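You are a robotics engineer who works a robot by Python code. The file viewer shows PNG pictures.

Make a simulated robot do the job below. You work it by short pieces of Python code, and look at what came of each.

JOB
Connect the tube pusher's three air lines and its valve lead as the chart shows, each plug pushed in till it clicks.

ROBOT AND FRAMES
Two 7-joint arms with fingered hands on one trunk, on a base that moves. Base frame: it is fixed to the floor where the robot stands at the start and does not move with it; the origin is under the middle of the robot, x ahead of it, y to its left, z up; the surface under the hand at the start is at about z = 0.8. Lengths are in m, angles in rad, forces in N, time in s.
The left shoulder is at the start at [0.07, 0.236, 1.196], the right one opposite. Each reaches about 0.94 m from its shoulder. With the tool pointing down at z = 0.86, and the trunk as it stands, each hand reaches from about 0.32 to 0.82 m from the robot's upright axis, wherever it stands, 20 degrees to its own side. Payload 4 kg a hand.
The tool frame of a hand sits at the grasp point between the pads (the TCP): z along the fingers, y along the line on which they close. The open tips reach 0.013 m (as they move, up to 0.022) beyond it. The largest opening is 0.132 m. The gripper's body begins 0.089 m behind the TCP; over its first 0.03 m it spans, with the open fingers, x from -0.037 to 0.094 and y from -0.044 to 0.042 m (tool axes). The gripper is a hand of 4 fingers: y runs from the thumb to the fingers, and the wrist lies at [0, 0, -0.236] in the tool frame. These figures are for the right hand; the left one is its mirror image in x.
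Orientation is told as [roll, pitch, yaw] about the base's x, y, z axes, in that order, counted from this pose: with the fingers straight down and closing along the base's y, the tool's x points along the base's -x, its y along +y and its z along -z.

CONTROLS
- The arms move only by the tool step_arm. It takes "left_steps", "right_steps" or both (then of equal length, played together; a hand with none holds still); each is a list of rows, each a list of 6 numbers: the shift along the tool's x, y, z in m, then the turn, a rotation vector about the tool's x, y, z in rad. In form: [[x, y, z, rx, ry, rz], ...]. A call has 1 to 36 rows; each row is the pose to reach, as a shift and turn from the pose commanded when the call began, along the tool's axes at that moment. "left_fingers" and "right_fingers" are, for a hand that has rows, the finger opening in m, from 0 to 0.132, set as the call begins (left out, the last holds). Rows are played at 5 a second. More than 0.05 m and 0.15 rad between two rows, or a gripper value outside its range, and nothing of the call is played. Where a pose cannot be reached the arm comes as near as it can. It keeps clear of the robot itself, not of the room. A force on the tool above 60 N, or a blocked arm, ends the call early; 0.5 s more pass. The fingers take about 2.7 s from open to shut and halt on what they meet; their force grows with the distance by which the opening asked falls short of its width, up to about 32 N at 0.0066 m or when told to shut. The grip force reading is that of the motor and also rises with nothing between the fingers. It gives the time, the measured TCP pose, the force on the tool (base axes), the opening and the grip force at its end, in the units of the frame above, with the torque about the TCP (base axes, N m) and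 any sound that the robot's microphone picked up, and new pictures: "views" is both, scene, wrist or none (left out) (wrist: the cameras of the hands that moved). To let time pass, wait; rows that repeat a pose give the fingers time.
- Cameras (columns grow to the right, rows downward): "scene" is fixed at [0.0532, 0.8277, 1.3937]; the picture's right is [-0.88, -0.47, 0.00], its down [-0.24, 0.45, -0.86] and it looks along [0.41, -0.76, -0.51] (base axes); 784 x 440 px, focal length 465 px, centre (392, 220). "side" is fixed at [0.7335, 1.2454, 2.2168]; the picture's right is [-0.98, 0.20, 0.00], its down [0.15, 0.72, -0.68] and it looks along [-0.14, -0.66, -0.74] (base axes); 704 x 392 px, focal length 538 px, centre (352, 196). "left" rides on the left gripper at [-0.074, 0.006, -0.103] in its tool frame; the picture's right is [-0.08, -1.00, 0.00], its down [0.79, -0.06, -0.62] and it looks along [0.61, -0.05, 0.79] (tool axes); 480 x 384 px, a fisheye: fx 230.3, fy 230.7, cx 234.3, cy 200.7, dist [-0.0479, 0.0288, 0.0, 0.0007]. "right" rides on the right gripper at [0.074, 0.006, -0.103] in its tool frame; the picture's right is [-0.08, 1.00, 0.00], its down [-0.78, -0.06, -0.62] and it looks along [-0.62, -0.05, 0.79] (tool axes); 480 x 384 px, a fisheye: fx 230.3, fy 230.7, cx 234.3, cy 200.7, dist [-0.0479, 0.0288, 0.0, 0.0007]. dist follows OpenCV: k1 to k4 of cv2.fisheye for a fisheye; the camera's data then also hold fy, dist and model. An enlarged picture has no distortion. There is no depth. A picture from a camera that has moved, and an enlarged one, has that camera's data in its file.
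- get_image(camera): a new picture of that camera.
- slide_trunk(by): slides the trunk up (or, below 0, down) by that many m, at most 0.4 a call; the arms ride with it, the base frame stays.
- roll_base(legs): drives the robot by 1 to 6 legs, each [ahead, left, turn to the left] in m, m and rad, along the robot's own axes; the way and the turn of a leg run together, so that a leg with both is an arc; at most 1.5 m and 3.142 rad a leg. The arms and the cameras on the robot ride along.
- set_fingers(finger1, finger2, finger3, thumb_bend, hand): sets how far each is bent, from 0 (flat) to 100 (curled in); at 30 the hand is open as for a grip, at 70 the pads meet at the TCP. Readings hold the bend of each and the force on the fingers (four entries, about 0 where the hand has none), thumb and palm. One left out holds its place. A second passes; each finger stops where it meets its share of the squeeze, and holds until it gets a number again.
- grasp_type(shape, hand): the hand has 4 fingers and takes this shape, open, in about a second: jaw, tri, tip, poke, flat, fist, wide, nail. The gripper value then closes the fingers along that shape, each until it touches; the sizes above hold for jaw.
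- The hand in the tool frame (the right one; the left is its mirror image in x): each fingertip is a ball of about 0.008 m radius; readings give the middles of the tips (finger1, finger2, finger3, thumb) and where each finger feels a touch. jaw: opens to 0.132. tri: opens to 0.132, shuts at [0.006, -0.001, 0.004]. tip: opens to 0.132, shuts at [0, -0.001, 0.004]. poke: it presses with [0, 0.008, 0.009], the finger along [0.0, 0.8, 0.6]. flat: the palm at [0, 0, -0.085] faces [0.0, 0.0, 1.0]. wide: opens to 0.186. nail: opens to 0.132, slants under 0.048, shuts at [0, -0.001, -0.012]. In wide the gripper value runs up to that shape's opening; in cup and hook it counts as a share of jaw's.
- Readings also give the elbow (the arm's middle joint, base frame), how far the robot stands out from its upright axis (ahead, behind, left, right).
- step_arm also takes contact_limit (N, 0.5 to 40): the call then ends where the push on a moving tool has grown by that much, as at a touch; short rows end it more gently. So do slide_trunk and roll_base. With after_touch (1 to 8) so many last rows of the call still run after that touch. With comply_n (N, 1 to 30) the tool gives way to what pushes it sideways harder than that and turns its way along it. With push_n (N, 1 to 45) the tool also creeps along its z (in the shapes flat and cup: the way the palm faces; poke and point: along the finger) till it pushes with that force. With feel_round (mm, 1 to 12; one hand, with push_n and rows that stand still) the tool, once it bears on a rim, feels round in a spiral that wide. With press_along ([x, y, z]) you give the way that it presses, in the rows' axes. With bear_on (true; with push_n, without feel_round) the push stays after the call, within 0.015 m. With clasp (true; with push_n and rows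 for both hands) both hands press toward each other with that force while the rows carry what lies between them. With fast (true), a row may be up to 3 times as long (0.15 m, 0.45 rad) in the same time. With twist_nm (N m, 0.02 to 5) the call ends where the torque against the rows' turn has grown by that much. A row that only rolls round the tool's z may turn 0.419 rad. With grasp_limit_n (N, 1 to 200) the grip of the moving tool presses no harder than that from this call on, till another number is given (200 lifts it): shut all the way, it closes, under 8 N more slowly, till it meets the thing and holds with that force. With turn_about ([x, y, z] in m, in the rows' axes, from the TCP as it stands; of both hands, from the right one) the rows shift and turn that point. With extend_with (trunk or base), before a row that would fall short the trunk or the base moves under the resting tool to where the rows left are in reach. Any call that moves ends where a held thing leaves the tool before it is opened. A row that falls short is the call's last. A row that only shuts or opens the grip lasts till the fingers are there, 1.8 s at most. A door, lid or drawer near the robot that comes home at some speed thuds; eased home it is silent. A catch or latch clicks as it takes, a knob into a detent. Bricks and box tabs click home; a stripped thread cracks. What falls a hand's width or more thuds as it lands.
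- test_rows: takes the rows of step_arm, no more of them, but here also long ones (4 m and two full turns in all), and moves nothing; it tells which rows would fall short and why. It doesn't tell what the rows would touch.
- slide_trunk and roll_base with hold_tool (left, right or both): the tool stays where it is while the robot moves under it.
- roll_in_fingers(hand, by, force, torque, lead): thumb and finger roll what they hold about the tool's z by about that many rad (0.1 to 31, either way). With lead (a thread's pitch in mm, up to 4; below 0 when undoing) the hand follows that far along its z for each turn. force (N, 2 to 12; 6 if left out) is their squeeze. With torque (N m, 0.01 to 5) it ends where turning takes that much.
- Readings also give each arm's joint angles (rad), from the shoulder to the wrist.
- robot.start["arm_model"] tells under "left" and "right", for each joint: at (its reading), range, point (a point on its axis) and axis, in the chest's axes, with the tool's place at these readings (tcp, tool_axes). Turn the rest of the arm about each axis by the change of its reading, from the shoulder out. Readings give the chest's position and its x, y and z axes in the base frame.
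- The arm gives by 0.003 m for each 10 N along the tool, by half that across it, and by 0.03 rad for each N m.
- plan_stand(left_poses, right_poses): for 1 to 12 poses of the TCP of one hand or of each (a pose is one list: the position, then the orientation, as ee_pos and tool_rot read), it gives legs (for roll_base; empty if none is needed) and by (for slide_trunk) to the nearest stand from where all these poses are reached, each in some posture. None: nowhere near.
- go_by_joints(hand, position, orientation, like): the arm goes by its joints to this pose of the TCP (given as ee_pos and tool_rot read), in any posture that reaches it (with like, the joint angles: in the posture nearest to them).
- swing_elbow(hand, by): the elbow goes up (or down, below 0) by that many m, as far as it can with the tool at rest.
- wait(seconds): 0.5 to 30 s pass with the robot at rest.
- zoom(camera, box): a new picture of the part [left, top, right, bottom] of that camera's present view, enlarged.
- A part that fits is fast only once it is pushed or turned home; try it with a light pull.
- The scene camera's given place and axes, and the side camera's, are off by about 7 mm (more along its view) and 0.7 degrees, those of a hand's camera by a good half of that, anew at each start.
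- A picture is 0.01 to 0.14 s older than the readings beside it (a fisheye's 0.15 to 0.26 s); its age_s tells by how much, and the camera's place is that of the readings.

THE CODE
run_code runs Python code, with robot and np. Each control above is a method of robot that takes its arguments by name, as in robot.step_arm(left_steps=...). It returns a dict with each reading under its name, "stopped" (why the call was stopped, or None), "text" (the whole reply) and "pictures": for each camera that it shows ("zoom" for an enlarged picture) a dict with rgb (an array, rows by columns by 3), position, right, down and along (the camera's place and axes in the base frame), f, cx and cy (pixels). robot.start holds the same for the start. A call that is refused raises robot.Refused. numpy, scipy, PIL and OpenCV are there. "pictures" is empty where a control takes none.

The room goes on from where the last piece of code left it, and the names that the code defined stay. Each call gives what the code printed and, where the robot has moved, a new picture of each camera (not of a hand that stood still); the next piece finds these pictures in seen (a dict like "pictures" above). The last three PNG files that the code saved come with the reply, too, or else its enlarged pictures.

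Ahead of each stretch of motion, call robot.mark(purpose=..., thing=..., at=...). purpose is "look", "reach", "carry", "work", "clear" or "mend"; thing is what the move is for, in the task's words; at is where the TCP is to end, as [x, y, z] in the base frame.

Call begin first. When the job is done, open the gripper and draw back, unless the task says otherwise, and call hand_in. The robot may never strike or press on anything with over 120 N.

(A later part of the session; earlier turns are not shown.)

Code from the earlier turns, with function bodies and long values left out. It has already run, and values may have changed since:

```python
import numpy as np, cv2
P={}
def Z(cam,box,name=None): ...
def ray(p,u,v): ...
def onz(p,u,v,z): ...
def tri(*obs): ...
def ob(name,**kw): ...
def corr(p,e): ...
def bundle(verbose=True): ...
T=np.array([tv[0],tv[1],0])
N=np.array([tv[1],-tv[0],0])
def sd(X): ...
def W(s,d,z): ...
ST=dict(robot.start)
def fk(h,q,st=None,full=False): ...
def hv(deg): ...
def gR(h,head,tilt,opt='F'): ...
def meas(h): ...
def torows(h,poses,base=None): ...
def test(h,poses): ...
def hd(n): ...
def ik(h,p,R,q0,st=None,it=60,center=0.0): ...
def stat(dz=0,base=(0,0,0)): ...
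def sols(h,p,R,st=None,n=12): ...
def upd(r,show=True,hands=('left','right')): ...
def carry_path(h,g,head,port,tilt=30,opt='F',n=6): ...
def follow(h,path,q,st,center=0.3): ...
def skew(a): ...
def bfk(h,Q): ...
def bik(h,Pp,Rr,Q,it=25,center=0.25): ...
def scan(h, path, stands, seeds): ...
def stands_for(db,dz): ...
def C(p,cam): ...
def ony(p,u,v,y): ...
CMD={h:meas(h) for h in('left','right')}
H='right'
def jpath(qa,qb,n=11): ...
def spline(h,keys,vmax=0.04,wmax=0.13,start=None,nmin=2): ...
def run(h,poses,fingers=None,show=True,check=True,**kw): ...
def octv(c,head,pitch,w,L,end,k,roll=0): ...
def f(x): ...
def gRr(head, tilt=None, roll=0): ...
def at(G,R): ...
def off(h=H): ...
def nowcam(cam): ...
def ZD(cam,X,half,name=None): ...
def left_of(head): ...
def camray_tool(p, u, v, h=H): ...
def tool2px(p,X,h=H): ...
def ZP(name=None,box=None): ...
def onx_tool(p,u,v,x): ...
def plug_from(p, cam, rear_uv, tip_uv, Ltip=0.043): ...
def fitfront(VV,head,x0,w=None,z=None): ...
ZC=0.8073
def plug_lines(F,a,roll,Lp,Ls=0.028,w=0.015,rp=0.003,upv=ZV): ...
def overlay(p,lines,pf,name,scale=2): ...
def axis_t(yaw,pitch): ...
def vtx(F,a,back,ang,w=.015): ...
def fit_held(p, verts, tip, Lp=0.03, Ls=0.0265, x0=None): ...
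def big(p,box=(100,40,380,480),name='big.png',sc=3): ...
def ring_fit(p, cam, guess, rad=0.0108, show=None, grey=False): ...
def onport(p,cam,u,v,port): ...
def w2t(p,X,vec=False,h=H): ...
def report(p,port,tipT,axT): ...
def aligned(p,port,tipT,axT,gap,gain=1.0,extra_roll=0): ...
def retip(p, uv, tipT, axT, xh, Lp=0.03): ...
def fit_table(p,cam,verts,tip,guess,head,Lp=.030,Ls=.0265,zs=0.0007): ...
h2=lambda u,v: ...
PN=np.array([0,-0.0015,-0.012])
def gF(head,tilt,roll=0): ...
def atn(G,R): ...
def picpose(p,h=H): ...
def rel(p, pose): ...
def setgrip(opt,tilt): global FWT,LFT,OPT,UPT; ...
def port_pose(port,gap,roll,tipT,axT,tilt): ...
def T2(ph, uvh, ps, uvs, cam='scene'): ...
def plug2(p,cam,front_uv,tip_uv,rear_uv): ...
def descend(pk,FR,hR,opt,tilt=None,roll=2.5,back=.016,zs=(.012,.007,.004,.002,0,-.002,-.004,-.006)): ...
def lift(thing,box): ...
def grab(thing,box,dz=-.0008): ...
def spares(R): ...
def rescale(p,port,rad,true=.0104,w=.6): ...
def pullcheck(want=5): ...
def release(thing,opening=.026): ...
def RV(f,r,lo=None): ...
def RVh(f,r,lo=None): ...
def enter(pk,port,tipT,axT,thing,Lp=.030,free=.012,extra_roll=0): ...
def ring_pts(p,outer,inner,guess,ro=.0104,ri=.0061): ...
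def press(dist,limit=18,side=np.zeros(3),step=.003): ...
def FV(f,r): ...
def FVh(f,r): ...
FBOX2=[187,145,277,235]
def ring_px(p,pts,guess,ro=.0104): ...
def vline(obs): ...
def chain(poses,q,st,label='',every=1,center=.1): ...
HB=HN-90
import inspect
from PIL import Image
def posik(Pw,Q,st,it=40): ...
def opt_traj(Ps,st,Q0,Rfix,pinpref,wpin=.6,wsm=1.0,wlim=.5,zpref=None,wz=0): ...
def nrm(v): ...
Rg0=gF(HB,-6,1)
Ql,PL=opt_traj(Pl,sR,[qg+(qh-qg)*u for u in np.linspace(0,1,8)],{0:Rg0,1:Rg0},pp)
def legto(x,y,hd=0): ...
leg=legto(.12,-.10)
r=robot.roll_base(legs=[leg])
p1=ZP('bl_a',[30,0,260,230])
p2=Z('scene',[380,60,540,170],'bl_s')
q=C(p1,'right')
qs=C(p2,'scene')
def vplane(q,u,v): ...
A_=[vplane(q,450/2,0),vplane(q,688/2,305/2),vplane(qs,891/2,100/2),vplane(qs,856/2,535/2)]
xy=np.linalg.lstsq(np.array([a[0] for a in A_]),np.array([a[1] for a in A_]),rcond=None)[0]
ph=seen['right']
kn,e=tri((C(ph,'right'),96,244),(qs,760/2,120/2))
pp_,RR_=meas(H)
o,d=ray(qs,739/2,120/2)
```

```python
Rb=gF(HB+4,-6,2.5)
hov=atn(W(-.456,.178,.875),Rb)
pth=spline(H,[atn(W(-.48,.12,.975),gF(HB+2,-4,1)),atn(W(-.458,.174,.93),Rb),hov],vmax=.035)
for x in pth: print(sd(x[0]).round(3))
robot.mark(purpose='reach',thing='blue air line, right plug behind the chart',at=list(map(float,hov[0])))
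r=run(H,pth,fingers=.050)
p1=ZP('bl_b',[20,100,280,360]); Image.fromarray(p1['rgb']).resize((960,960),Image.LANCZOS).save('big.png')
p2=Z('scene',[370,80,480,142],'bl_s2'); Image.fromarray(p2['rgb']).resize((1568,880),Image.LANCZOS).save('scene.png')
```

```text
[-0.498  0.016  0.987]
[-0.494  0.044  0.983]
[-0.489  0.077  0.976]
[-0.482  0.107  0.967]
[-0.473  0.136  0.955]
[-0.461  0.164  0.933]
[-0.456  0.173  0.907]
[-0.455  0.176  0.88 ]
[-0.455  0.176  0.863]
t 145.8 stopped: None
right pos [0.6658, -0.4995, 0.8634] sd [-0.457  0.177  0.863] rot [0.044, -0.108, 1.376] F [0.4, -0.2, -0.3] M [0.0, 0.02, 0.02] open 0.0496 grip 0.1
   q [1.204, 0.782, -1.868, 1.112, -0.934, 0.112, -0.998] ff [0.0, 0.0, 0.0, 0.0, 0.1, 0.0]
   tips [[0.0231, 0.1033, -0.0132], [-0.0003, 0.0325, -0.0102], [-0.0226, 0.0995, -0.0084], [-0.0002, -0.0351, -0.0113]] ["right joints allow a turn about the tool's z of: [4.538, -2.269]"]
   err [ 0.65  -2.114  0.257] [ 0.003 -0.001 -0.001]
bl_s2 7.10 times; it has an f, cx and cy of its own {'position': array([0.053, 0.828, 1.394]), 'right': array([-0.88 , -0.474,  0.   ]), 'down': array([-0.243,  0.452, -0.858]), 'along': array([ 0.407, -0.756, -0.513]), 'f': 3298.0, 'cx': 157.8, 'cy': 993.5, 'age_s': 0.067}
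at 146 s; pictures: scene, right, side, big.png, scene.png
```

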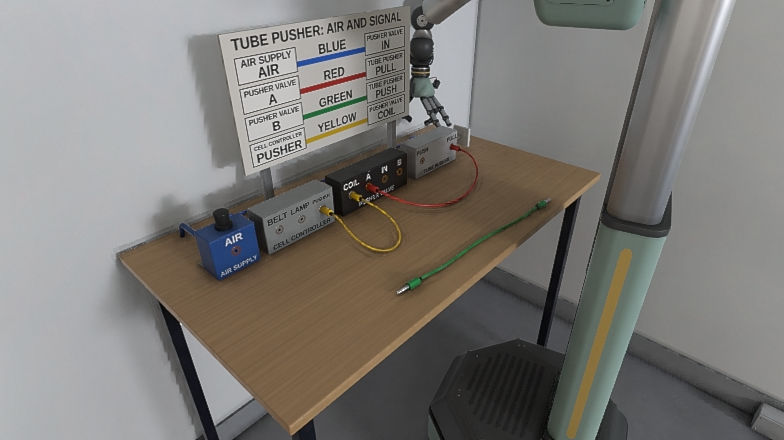

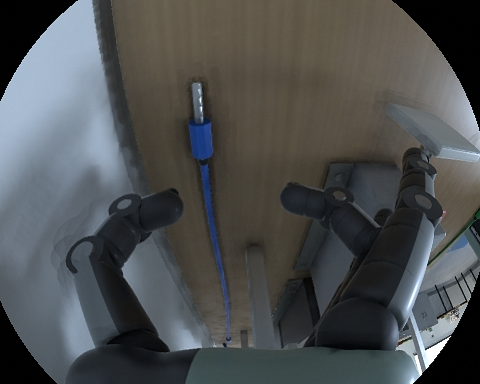

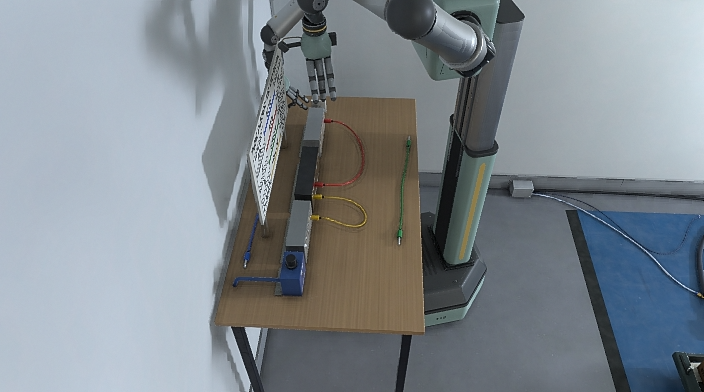

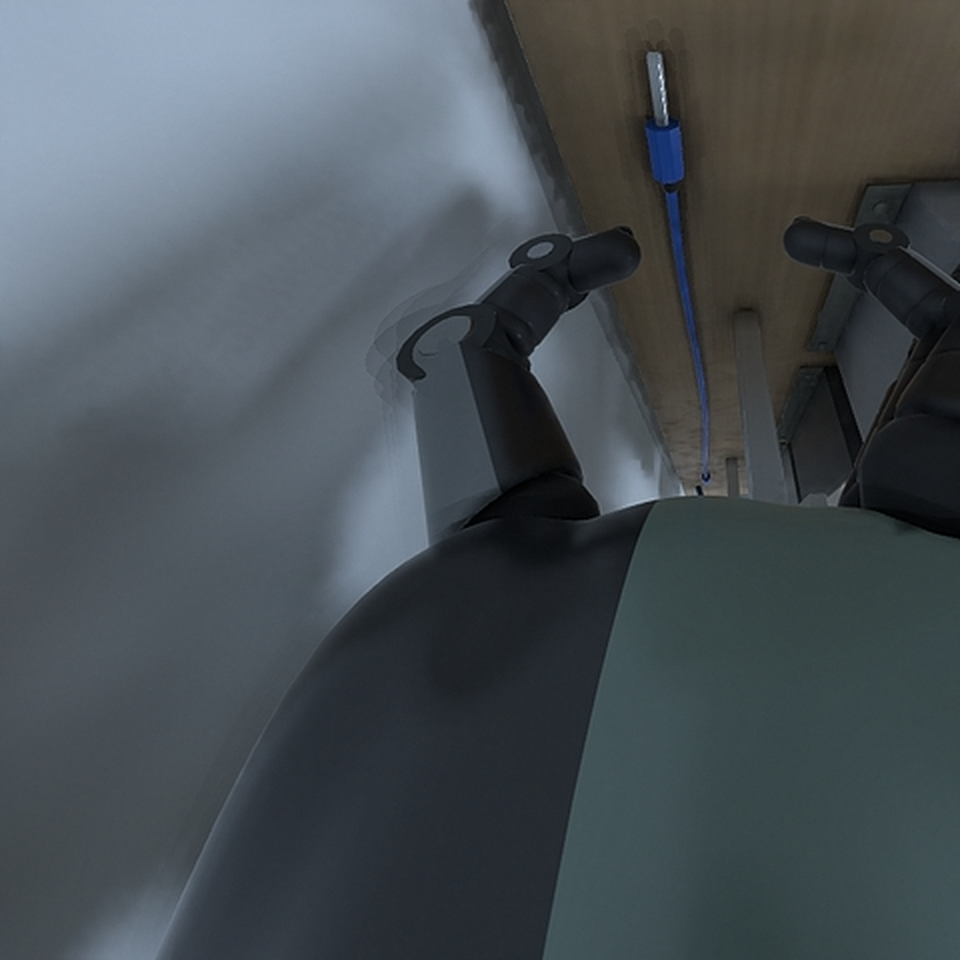

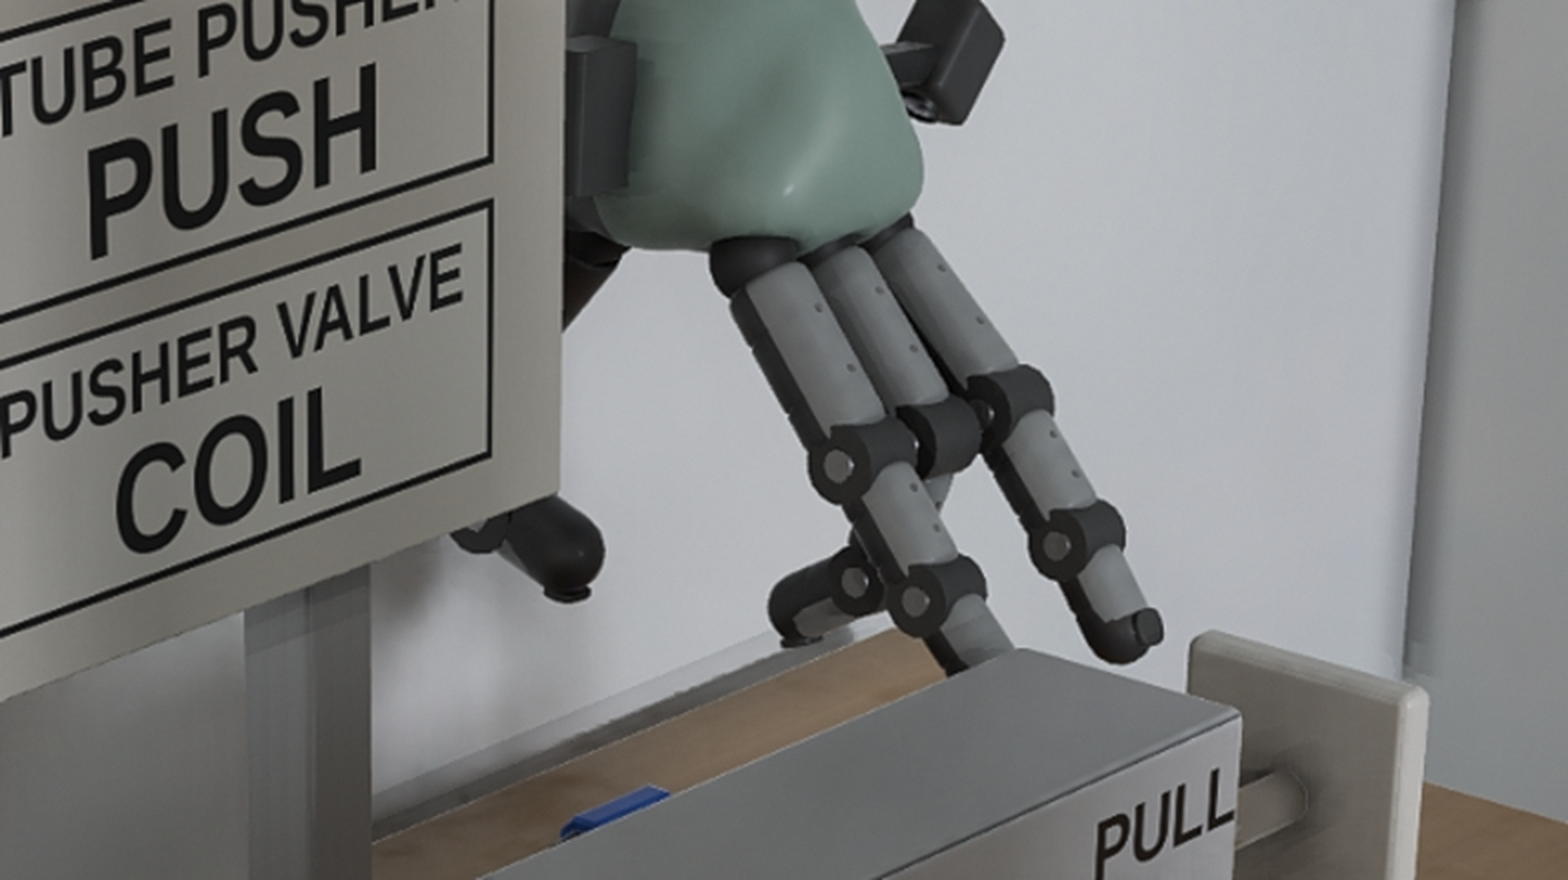

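```python
p3=ZP('bl_c',[150,70,260,180]); Image.fromarray(p3['rgb']).resize((960,960),Image.LANCZOS).save('big.png')
p4=ZP('bl_d',[50,170,190,310]); Image.fromarray(p4['rgb']).resize((960,960),Image.LANCZOS).save('big2.png')
p5=ZP('bl_e',[310,80,480,250]); Image.fromarray(p5['rgb']).resize((960,960),Image.LANCZOS).save('big3.png')
```

```text
at 146 s; pictures: big.png, big2.png, big3.png
```

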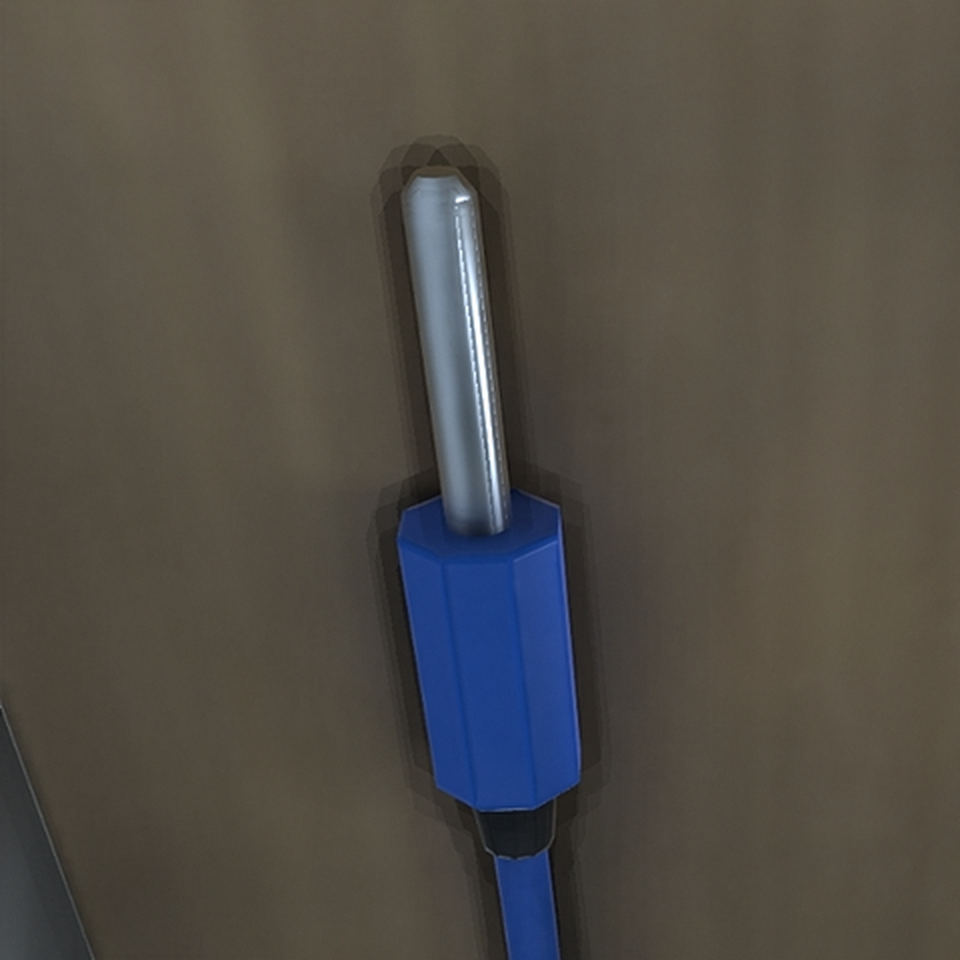

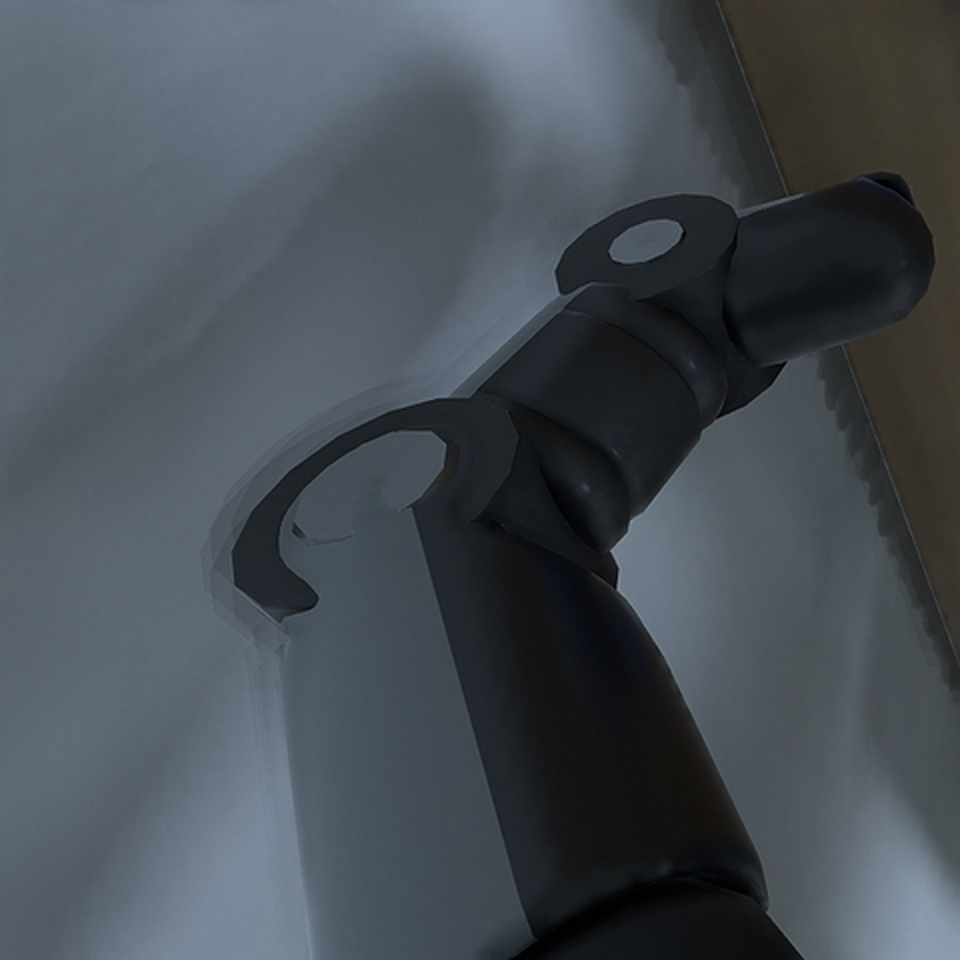

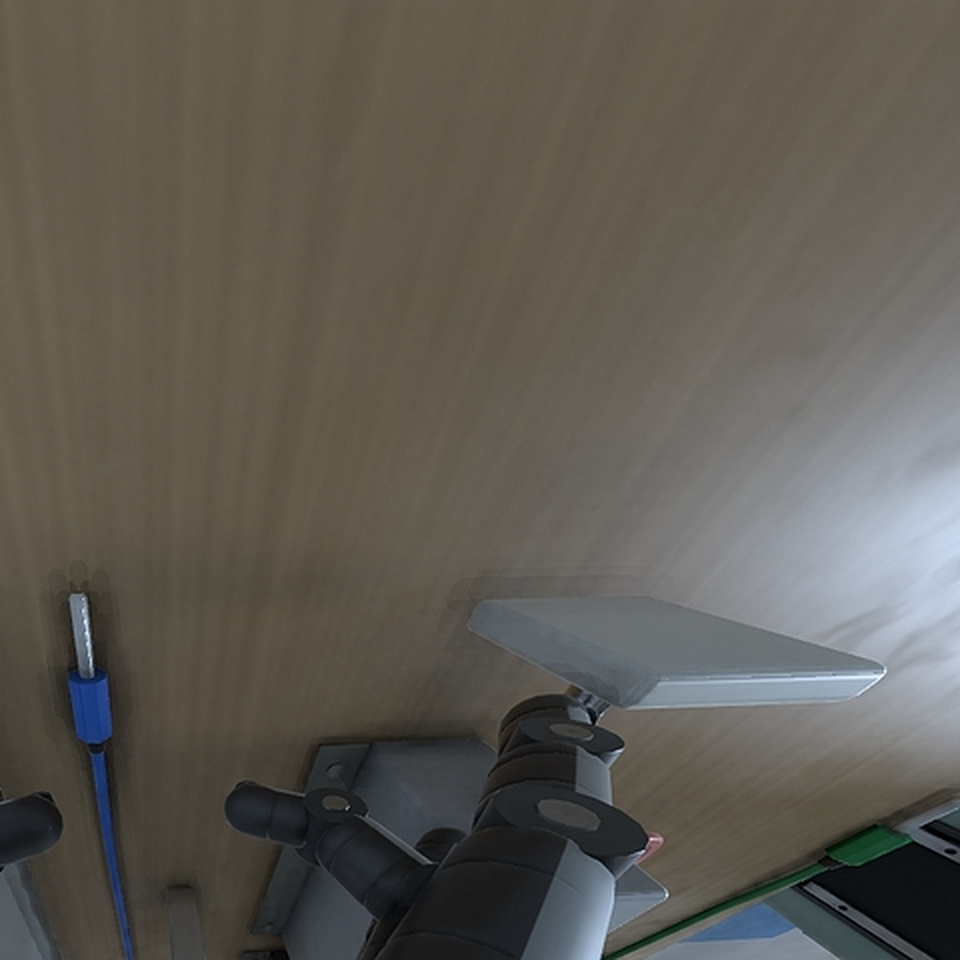

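```python
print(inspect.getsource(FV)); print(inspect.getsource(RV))
h2=lambda *a:[np.array(x)/2 for x in a]
FRb,hb=fit_table(p3,'right',FV(h2((398,541),(443,561),(511,560),(559,536)),h2((437,787),(476,810),(536,809),(580,782))),None,W(-.468,.198,ZC),HB)
pp_,RR_=picpose(p4); print('tcp',sd(pp_))
for nm,uv in [('knuckle centre',(370,487)),('knuckle outer',(232,560)),('dist joint',(647,242))]:
    x=onx_tool(p4,uv[0]/2,uv[1]/2,.0105); print(nm,x,sd(pp_+RR_@x))
ph=P['bl_a']; print('before',onx_tool(P['bl_a'],715/2,887/2,.0105))
q=C(p5,'right')
for nm,uv,z in [('flange',(318,744),.803),('flange2',(368,744),.803),('plate back low',(470,622),.821),('plate back top',(655,677),.881),('plate back top2',(622,706),.881)]: print(nm,sd(onz(q,uv[0]/2,uv[1]/2,z)))
for t in ST['right_fingertips']: print(sd(pp_+RR_@np.array(t)))
```

```text
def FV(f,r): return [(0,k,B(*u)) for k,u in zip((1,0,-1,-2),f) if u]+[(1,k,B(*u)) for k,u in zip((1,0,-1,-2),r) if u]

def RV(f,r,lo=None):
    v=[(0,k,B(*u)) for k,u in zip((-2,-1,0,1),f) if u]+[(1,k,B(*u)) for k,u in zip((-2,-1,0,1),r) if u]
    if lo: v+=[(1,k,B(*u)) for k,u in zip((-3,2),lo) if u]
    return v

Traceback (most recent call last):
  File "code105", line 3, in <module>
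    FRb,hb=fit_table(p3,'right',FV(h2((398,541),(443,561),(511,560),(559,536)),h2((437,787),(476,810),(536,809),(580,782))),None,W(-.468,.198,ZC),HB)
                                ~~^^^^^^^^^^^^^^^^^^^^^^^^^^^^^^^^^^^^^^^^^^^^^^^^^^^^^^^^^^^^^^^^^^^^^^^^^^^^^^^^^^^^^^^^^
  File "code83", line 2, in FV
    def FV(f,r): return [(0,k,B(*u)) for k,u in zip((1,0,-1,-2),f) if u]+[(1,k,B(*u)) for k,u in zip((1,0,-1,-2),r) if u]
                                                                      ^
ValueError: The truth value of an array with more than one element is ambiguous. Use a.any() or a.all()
at 146 s; pictures: none, as the robot has not moved
```

```python
B=lambda u,v:np.array([u/2,v/2])
FRb,hb=fit_table(p3,'right',FV([(398,541),(443,561),(511,560),(559,536)],[(437,787),(476,810),(536,809),(580,782)]),None,W(-.468,.198,ZC),HB)
pp_,RR_=picpose(p4); print('tcp',sd(pp_))
for nm,uv in [('knuckle centre',(370,487)),('knuckle outer',(232,560)),('dist joint',(647,242))]:
    x=onx_tool(p4,uv[0]/2,uv[1]/2,.0105); print(nm,x,sd(pp_+RR_@x))
q=C(p5,'right')
for nm,uv,z in [('flange',(318,744),.803),('flange2',(368,744),.803),('plate back low',(470,622),.821),('plate back top',(655,677),.881),('plate back top2',(622,706),.881)]: print(nm,sd(onz(q,uv[0]/2,uv[1]/2,z)))
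for t in ST['right_fingertips']: print(sd(pp_+RR_@np.array(t)))
```

```text
front [ 0.682 -0.519  0.809] [-0.471  0.198  0.809] head -105.0 roll -0.3 res [ 0.3  0.8 -0.3  0.7 -0.2  0.2  0.4  1.  -0.3 -0.5 -0.  -0.9  0.3 -1.5 -0.1 -0.4  1.8 -0. ]
tcp [-0.455  0.177  0.864]
knuckle centre [ 0.011 -0.064 -0.052] [-0.466  0.244  0.912]
knuckle outer [ 0.01  -0.071 -0.059] [-0.466  0.252  0.918]
dist joint [ 0.011 -0.054 -0.021] [-0.464  0.232  0.881]
flange [-0.43   0.089  0.803]
flange2 [-0.429  0.063  0.803]
plate back low [-0.492  0.06   0.821]
plate back top [-0.499  0.063  0.881]
plate back top2 [-0.492  0.064  0.881]
[-0.486  0.076  0.879]
[-0.458  0.145  0.875]
[-0.44   0.077  0.879]
[-0.453  0.213  0.874]
at 146 s; pictures: none, as the robot has not moved
```

```python
stn={'chest position':np.array(ST['chest position']),'chest axes':np.array(ST['chest axes'])}
Pl=np.array([W(-.456,.182,.83),W(-.47,.182,.93),W(-.52,.184,1.07),W(-.555,.19,1.22),W(-.57,.195,1.37),W(-.575,.195,1.52),W(-.575,.17,1.65),W(-.56,.04,1.68)])
pp=nrm([[-1,0,-.1],[-1,0,-.1],[-1,0,.05],[-1,.1,.2],[-1,.2,.4],[-1,.3,.7],[-1,.4,.9],[-1,.6,.9]])
Ql,PL=opt_traj(Pl,stn,Ql,{0:Rb,1:Rb},pp)
t=test(H,PL)
```

```text
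[-0.46  0.18  0.83] [ 1.02  0.69 -1.64  0.89 -0.97  0.04 -1.18] m0.49 z [ 0.1  -0.04 -0.99] pin [-0.99  0.06 -0.1 ] elb [-0.57 -0.03  1.29] wr [-0.48  0.19  1.06]
[-0.47  0.18  0.93] [ 1.16  0.88 -1.6   1.2  -1.14 -0.   -1.08] m0.32 z [ 0.1  -0.05 -0.99] pin [-0.99  0.06 -0.11] elb [-0.62 -0.03  1.35] wr [-0.49  0.19  1.15]
[-0.52  0.18  1.07] [ 1.29  1.25 -1.46  1.59 -1.19  0.01 -1.12] m0.28 z [ 0.21  0.13 -0.97] pin [-0.97  0.15 -0.19] elb [-0.72 -0.1   1.41] wr [-0.57  0.15  1.29]
[-0.56  0.19  1.22] [ 1.43  1.54 -1.3   1.88 -1.18 -0.   -1.27] m0.29 z [ 0.25  0.42 -0.87] pin [-0.94  0.34 -0.11] elb [-0.77 -0.18  1.45] wr [-0.61  0.09  1.41]
[-0.57  0.2   1.37] [ 1.56  1.71 -1.13  2.04 -1.13 -0.01 -1.49] m0.34 z [ 0.28  0.7  -0.66] pin [-0.87  0.47  0.13] elb [-0.78 -0.24  1.46] wr [-0.63  0.04  1.52]
[-0.58  0.2   1.52] [ 1.69  1.75 -0.99  2.06 -1.04 -0.01 -1.7 ] m0.43 z [ 0.31  0.88 -0.36] pin [-0.8   0.45  0.39] elb [-0.79 -0.26  1.46] wr [-0.65 -0.    1.6 ]
[-0.58  0.17  1.65] [ 1.8   1.75 -0.87  2.02 -0.96  0.04 -1.8 ] m0.50 z [ 0.38  0.92 -0.08] pin [-0.77  0.37  0.52] elb [-0.79 -0.26  1.46] wr [-0.66 -0.04  1.67]
[-0.56  0.04  1.68] [ 1.94  1.93 -0.72  2.22 -1.01  0.27 -1.77] m0.29 z [ 0.47  0.89 -0.  ] pin [-0.68  0.36  0.64] elb [-0.79 -0.33  1.43] wr [-0.67 -0.16  1.68]
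right every row is in reach
right fingertips at the last pose, as now bent (base frame): [[0.527, -0.65, 1.614], [0.516, -0.588, 1.654], [0.522, -0.612, 1.588], [0.506, -0.546, 1.706]]
at 146 s; pictures: scene, side
```

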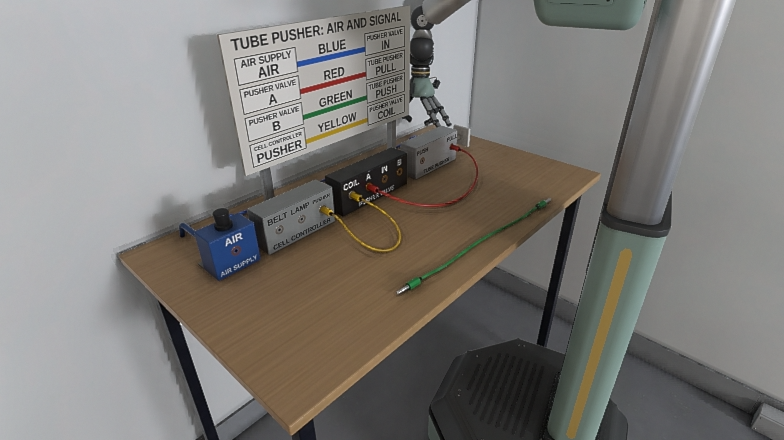

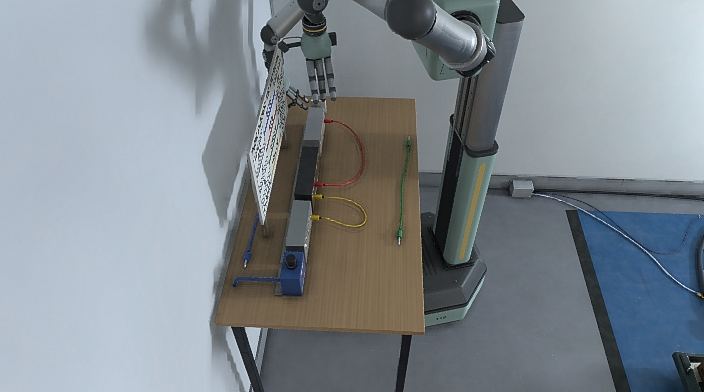

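```python
Gb=W(-.4565,.1825,.811)
robot.mark(purpose='reach',thing='blue air line, right plug behind the chart',at=list(map(float,atn(Gb,Rb)[0])))
print('pinch now',sd(pp_+RR_@PN))
pth=[rel(p4,atn(Gb+[0,0,z]-dd*N,Rb)) for z,dd in [(.052,.002),(.038,0),(.025,0),(.014,0),(.008,0),(.004,0),(.002,0),(0,0),(-.002,0),(-.004,0)]]
r=run(H,pth,contact_limit=4); print('touch',r.get('right_touch'))
pp_,RR_=meas(H); print('tips',[sd(pp_+RR_@np.array(t)).round(4) for t in ST['right_fingertips']])
p1=ZP('bl_f',[140,120,330,290]); Image.fromarray(p1['rgb']).resize((960,960),Image.LANCZOS).save('big.png')
```

```text
pinch now [-0.456  0.179  0.876]
t 149.7 stopped: stopped in row 10 (right hand): the force on the tool changed by as much as was asked; the commanded pose now lies on the row's line, as far along as the tool got
right pos [0.6686, -0.502, 0.8004] sd [-0.458  0.18   0.8  ] rot [0.038, -0.105, 1.373] F [0.5, -0.9, 2.5] M [-0.02, -0.08, -0.03] open 0.0497 grip 0.1
   q [1.082, 0.634, -1.894, 0.834, -0.831, 0.194, -1.066] ff [0.0, 0.0, 0.0, 0.1, 2.6, 0.0]
   tips [[0.0231, 0.1033, -0.0132], [-0.0003, 0.0325, -0.0102], [-0.0226, 0.0995, -0.0084], [0.0003, -0.0341, -0.0113]] ["right joints allow a turn about the tool's z of: [6.283, -2.269]", "stopped in row 10 (right hand): the force on the tool changed by as much as was asked; the commanded pose now lies on the row's line, as far along as the tool got"]
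   err [ 0.624 -3.068  5.931] [ 0.004 -0.006 -0.006]
touch [None, None, None, [0.0061, -0.0292, -0.0013]]
tips [array([-0.489,  0.079,  0.815]), array([-0.461,  0.148,  0.812]), array([-0.443,  0.08 ,  0.815]), array([-0.458,  0.215,  0.81 ])]
at 150 s; pictures: scene, right, side, big.png
```

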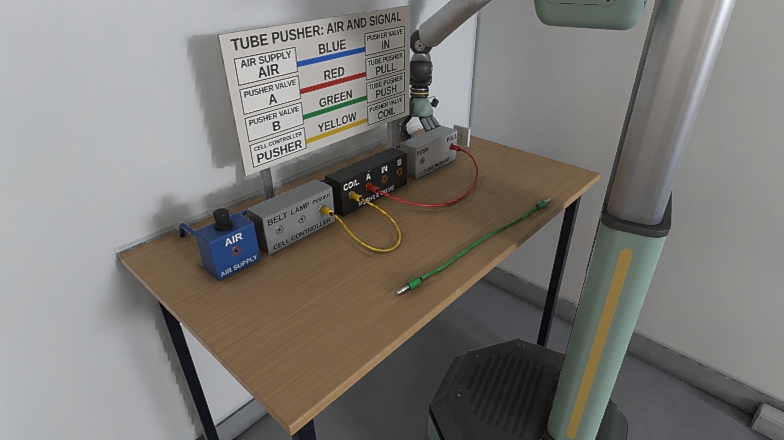

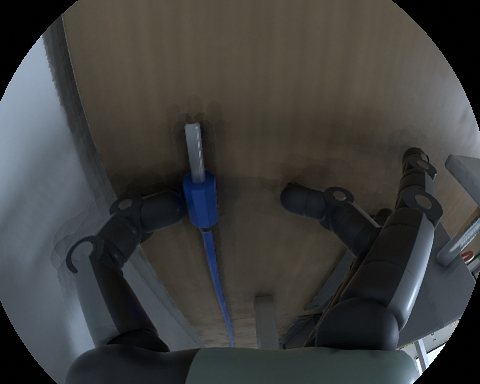

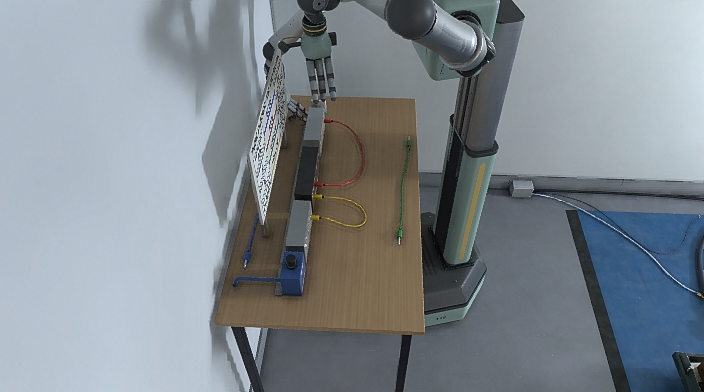

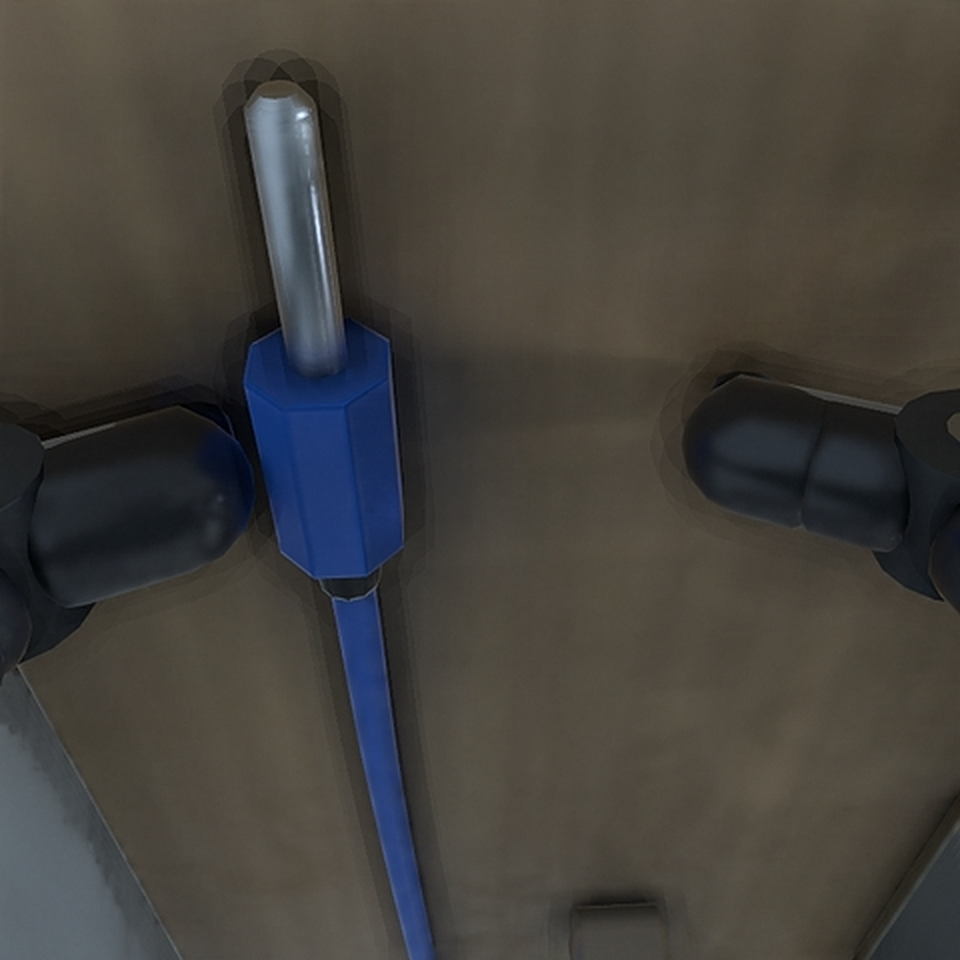

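```python
p,R=CMD[H]
r=run(H,[(p+[0,0,-.0004],R),(p+[0,0,-.0008],R),(p+[0,0,-.0010],R)],fingers=0.0,grasp_limit_n=8); print('touch',r.get('right_touch'))
p1=ZP('bl_g',FBOX2); B=big(p1,(60,0,420,480),sc=2)
```

```text
t 152.6 stopped: None
right pos [0.6685, -0.5013, 0.7998] sd [-0.458  0.18   0.8  ] rot [0.048, -0.103, 1.374] F [-1.6, 0.0, 3.0] M [0.04, 0.24, 0.03] open 0.0096 grip 8.4
   q [1.082, 0.627, -1.897, 0.824, -0.84, 0.204, -1.068] ff [2.1, 6.9, 0.9, 0.0, 6.9, 0.0]
   tips [[0.0236, 0.0926, -0.005], [0.0003, 0.0094, -0.0107], [-0.0234, 0.0868, -0.0016], [0.0003, -0.0182, -0.0131]] ["right joints allow a turn about the tool's z of: [6.283, -2.269]"]
   err [-0.1  0.7  0.4] [-0.     0.01   0.002]
touch [[0.0236, 0.0928, 0.002], [0.0006, 0.0051, -0.012], [-0.0221, 0.0865, 0.006], [-0.0004, -0.011, -0.0118]]
at 153 s; pictures: scene, right, side, big.png
```

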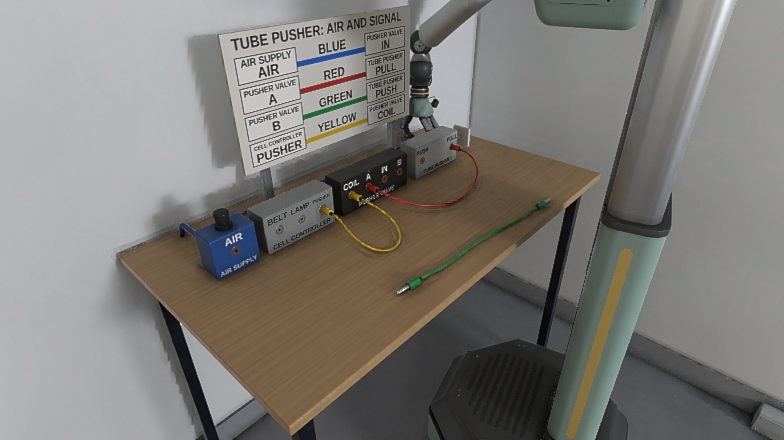

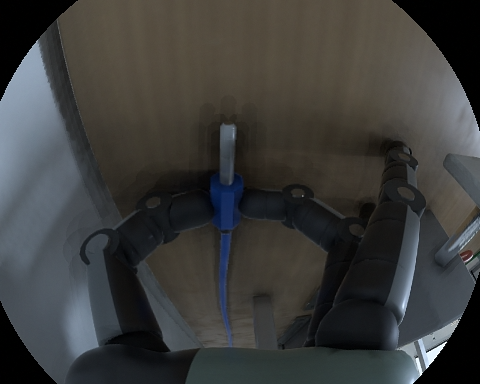

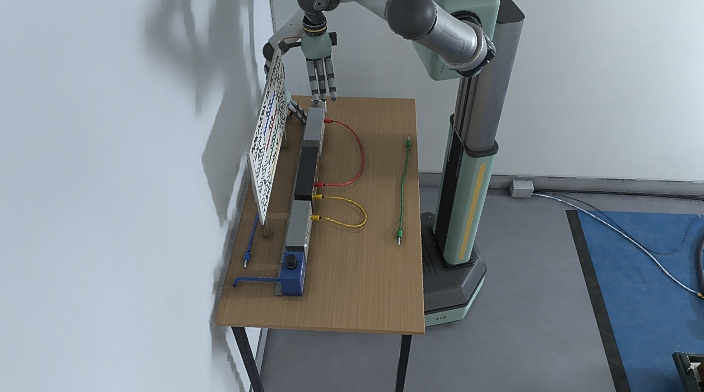

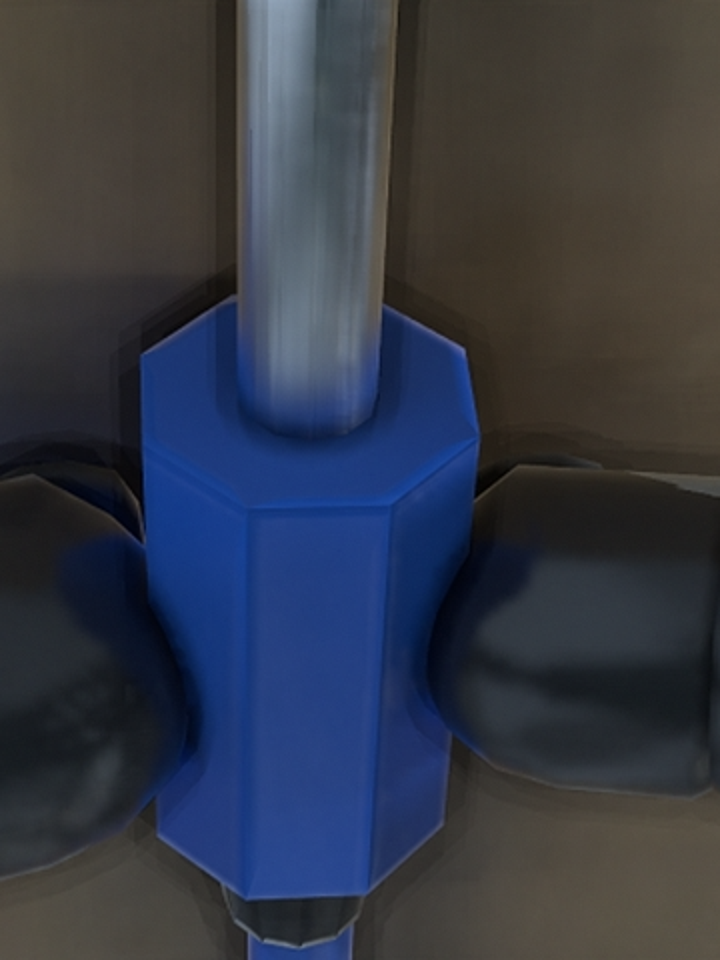

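```python
p,R=CMD[H]; DEST=atn(W(-.42,-.24,.811),Rg0)[0]
robot.mark(purpose='carry',thing='blue air line, out from behind the chart to the table front',at=list(map(float,DEST)))
r=run(H,[(p+[0,0,z]-ds*T,R) for z,ds in[(.003,0),(.010,0),(.02,0),(.035,0),(.055,0),(.08,.002),(.105,.006),(.12,.010)]],fingers=0.0,grasp_limit_n=200); print('touch',r.get('right_touch'))
p1=ZP('bl_h',FBOX2); B=big(p1,(60,0,420,480),sc=2)
```

```text
t 155.2 stopped: None
right pos [0.665, -0.5109, 0.9161] sd [-0.468  0.179  0.916] rot [0.042, -0.106, 1.373] F [-0.2, 0.7, -1.3] M [-0.04, -0.03, -0.02] open 0.0072 grip 32.1
   q [1.286, 0.874, -1.824, 1.237, -1.042, 0.086, -0.988] ff [0.0, 28.3, 0.0, 0.0, 28.3, 0.1]
   tips [[0.0229, 0.0784, 0.0031], [0.0003, 0.0086, -0.0121], [-0.023, 0.0778, 0.0043], [0.0007, -0.017, -0.013]] ["right joints allow a turn about the tool's z of: [4.189, -2.269]"]
   err [-1.037  0.766 -3.3  ] [0.002 0.004 0.   ]
touch [None, [-0.0005, 0.0055, -0.0122], None, [0.0004, -0.0098, -0.0123]]
at 155 s; pictures: scene, right, side, big.png
```

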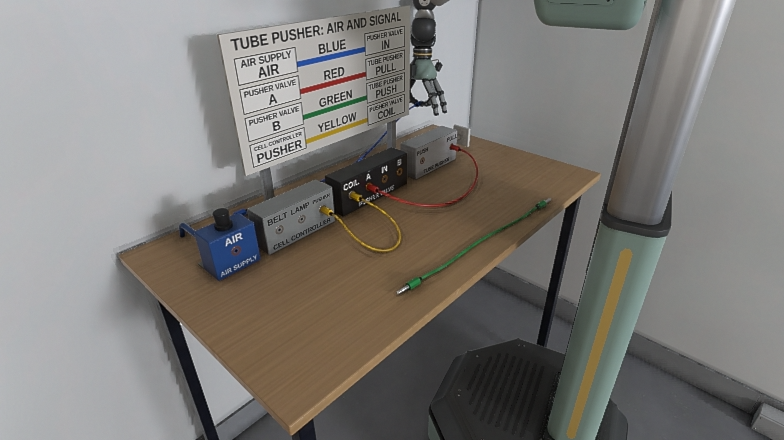

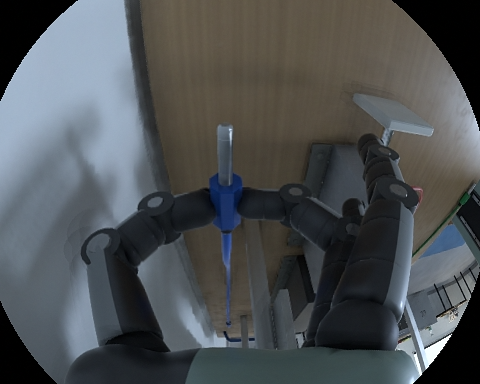

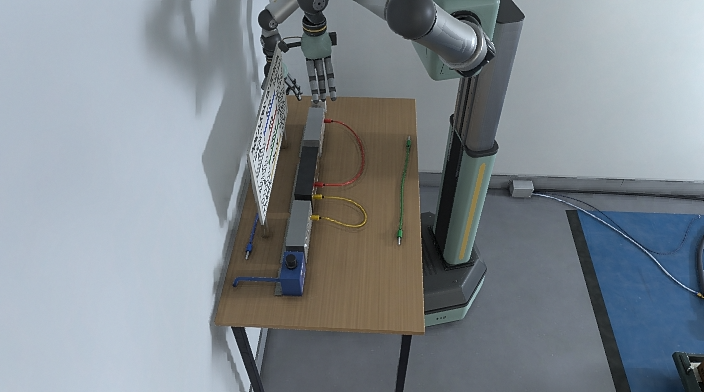

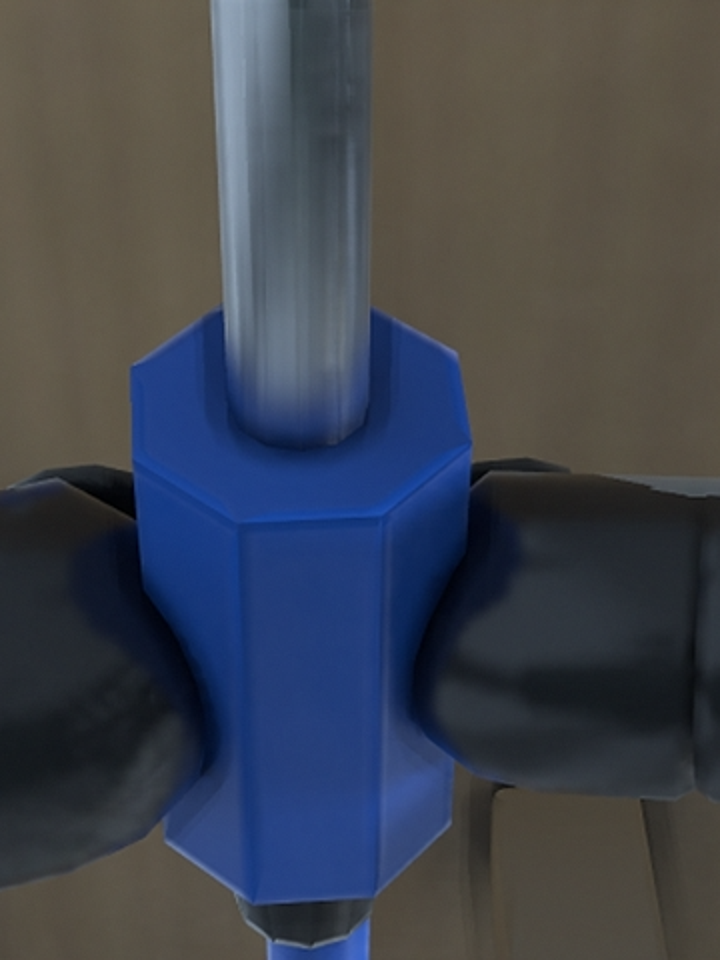

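```python
stn={'chest position':np.array(ST['chest position']),'chest axes':np.array(ST['chest axes'])}
p,R=CMD[H]
Pl=np.array([p+R@PN,W(-.52,.184,1.06),W(-.555,.19,1.21),W(-.57,.192,1.36),W(-.575,.192,1.51),W(-.575,.17,1.64),W(-.56,.03,1.70)])
pp=nrm([[-1,0,-.1],[-1,0,.2],[-1,.1,.6],[-.8,.2,1],[-.5,.2,1],[-.3,.2,1],[-.2,.2,1]])
Ql2,PL2=opt_traj(Pl,stn,Ql[1:],{0:R},pp,wpin=1.2)
pthL=spline(H,PL2[1:],vmax=.03,wmax=.09); print(len(pthL))
t=test(H,pthL[:36])
```

```text
[-0.47  0.18  0.93] [ 1.03  0.89 -1.35  1.21 -1.23 -0.13 -1.13] m0.24 z [ 0.1  -0.03 -0.99] pin [-0.99  0.06 -0.1 ] elb [-0.63 -0.05  1.33] wr [-0.49  0.18  1.16]
[-0.52  0.19  1.06] [ 1.09  1.23 -1.25  1.75 -1.23 -0.36 -1.03] m0.24 z [ 0.01  0.28 -0.96] pin [-0.99  0.14  0.03] elb [-0.72 -0.1   1.39] wr [-0.52  0.12  1.27]
[-0.56  0.19  1.21] [ 1.17  1.51 -1.12  2.12 -1.19 -0.54 -1.26] m0.27 z [-0.05  0.63 -0.78] pin [-0.89  0.32  0.32] elb [-0.76 -0.18  1.44] wr [-0.54  0.05  1.38]
[-0.57  0.19  1.36] [ 1.28  1.69 -0.94  2.28 -1.14 -0.54 -1.66] m0.23 z [-0.04  0.85 -0.53] pin [-0.66  0.37  0.65] elb [-0.78 -0.23  1.47] wr [-0.56  0.    1.48]
[-0.58  0.19  1.51] [ 1.41  1.75 -0.76  2.25 -1.08 -0.4  -2.02] m0.27 z [ 0.05  0.95 -0.29] pin [-0.47  0.28  0.84] elb [-0.79 -0.26  1.47] wr [-0.59 -0.02  1.58]
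[-0.57  0.17  1.64] [ 1.51  1.74 -0.6   2.14 -1.03 -0.2  -2.26] m0.38 z [ 0.19  0.98 -0.09] pin [-0.37  0.16  0.92] elb [-0.79 -0.26  1.47] wr [-0.62 -0.05  1.66]
[-0.56  0.03  1.7 ] [ 1.69  1.93 -0.4   2.29 -1.1   0.12 -2.24] m0.22 z [0.3  0.95 0.02] pin [-0.25  0.06  0.97] elb [-0.79 -0.34  1.46] wr [-0.63 -0.18  1.7 ]
31
right every row is in reach
right fingertips at the last pose, as now bent (base frame): [[0.525, -0.642, 1.703], [0.506, -0.569, 1.698], [0.526, -0.629, 1.658], [0.504, -0.544, 1.704]]
at 156 s; pictures: scene, side
```

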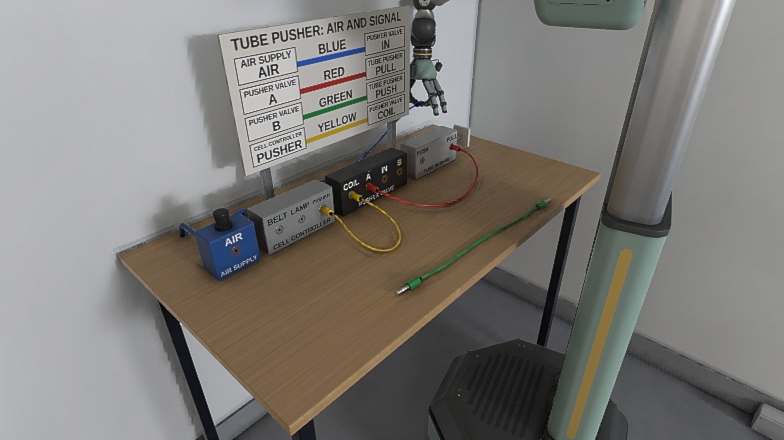

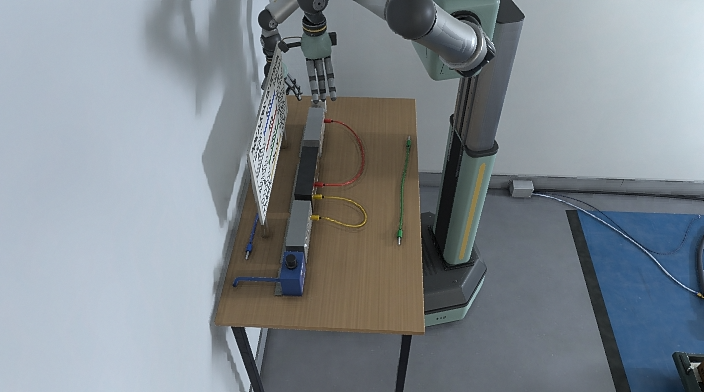

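```python
pthL=spline(H,PL2[1:6],vmax=.028,wmax=.09); print(len(pthL))
HP=np.array([[0,-.075,-.05],[.094,.006,-.1],[.094,-.02,-.1],[.045,0,-.012],[0,-.03,-.002],[0,-.046,-.1],[-.04,0,-.1]])
mx=np.array([[sd(p_+R_@h_)[1] for h_ in HP] for p_,R_ in pthL]); print(mx.max(0))
assert mx.max()<.26
r=run(H,pthL); print('touch',r.get('right_touch'),r['right_elbow'],sd(r['right_elbow']))
p2=Z('scene',[330,0,600,152],'bl_s3'); Image.fromarray(p2['rgb']).resize((1568,880),Image.LANCZOS).save('scene.png')
```

```text
27
[0.256 0.183 0.209 0.21  0.218 0.228 0.179]
t 161.3 stopped: None
right pos [0.6444, -0.6106, 1.6352] sd [-0.57   0.185  1.635] rot [-1.319, 1.163, 1.739] F [-0.4, 0.1, -0.6] M [0.0, 0.01, 0.02] open 0.0071 grip 32.0
   q [2.061, 1.656, -1.058, 2.128, -1.161, -0.241, -2.281] ff [0.0, 28.5, 0.0, 0.0, 28.1, 0.0]
   tips [[0.0229, 0.0784, 0.0031], [0.0003, 0.0086, -0.0121], [-0.023, 0.0778, 0.0043], [-0.0003, -0.0161, -0.0131]] ["right joints allow a turn about the tool's z of: [5.236, -0.698]"]
   err [ 5.621  2.952 -2.387] [-0.004  0.009  0.   ]
touch [None, [0.0004, 0.0049, -0.0123], None, [-0.0004, -0.0095, -0.013]] [0.1825, -0.7088, 1.4572] [-0.783 -0.236  1.457]
bl_s3 2.89 times; it has an f, cx and cy of its own {'position': array([0.053, 0.828, 1.394]), 'right': array([-0.88 , -0.474,  0.   ]), 'down': array([-0.243,  0.452, -0.858]), 'along': array([ 0.407, -0.756, -0.513]), 'f': 1345.2, 'cx': 180.7, 'cy': 636.8, 'age_s': 0.096}
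at 161 s; pictures: scene, right, side, scene.png
```

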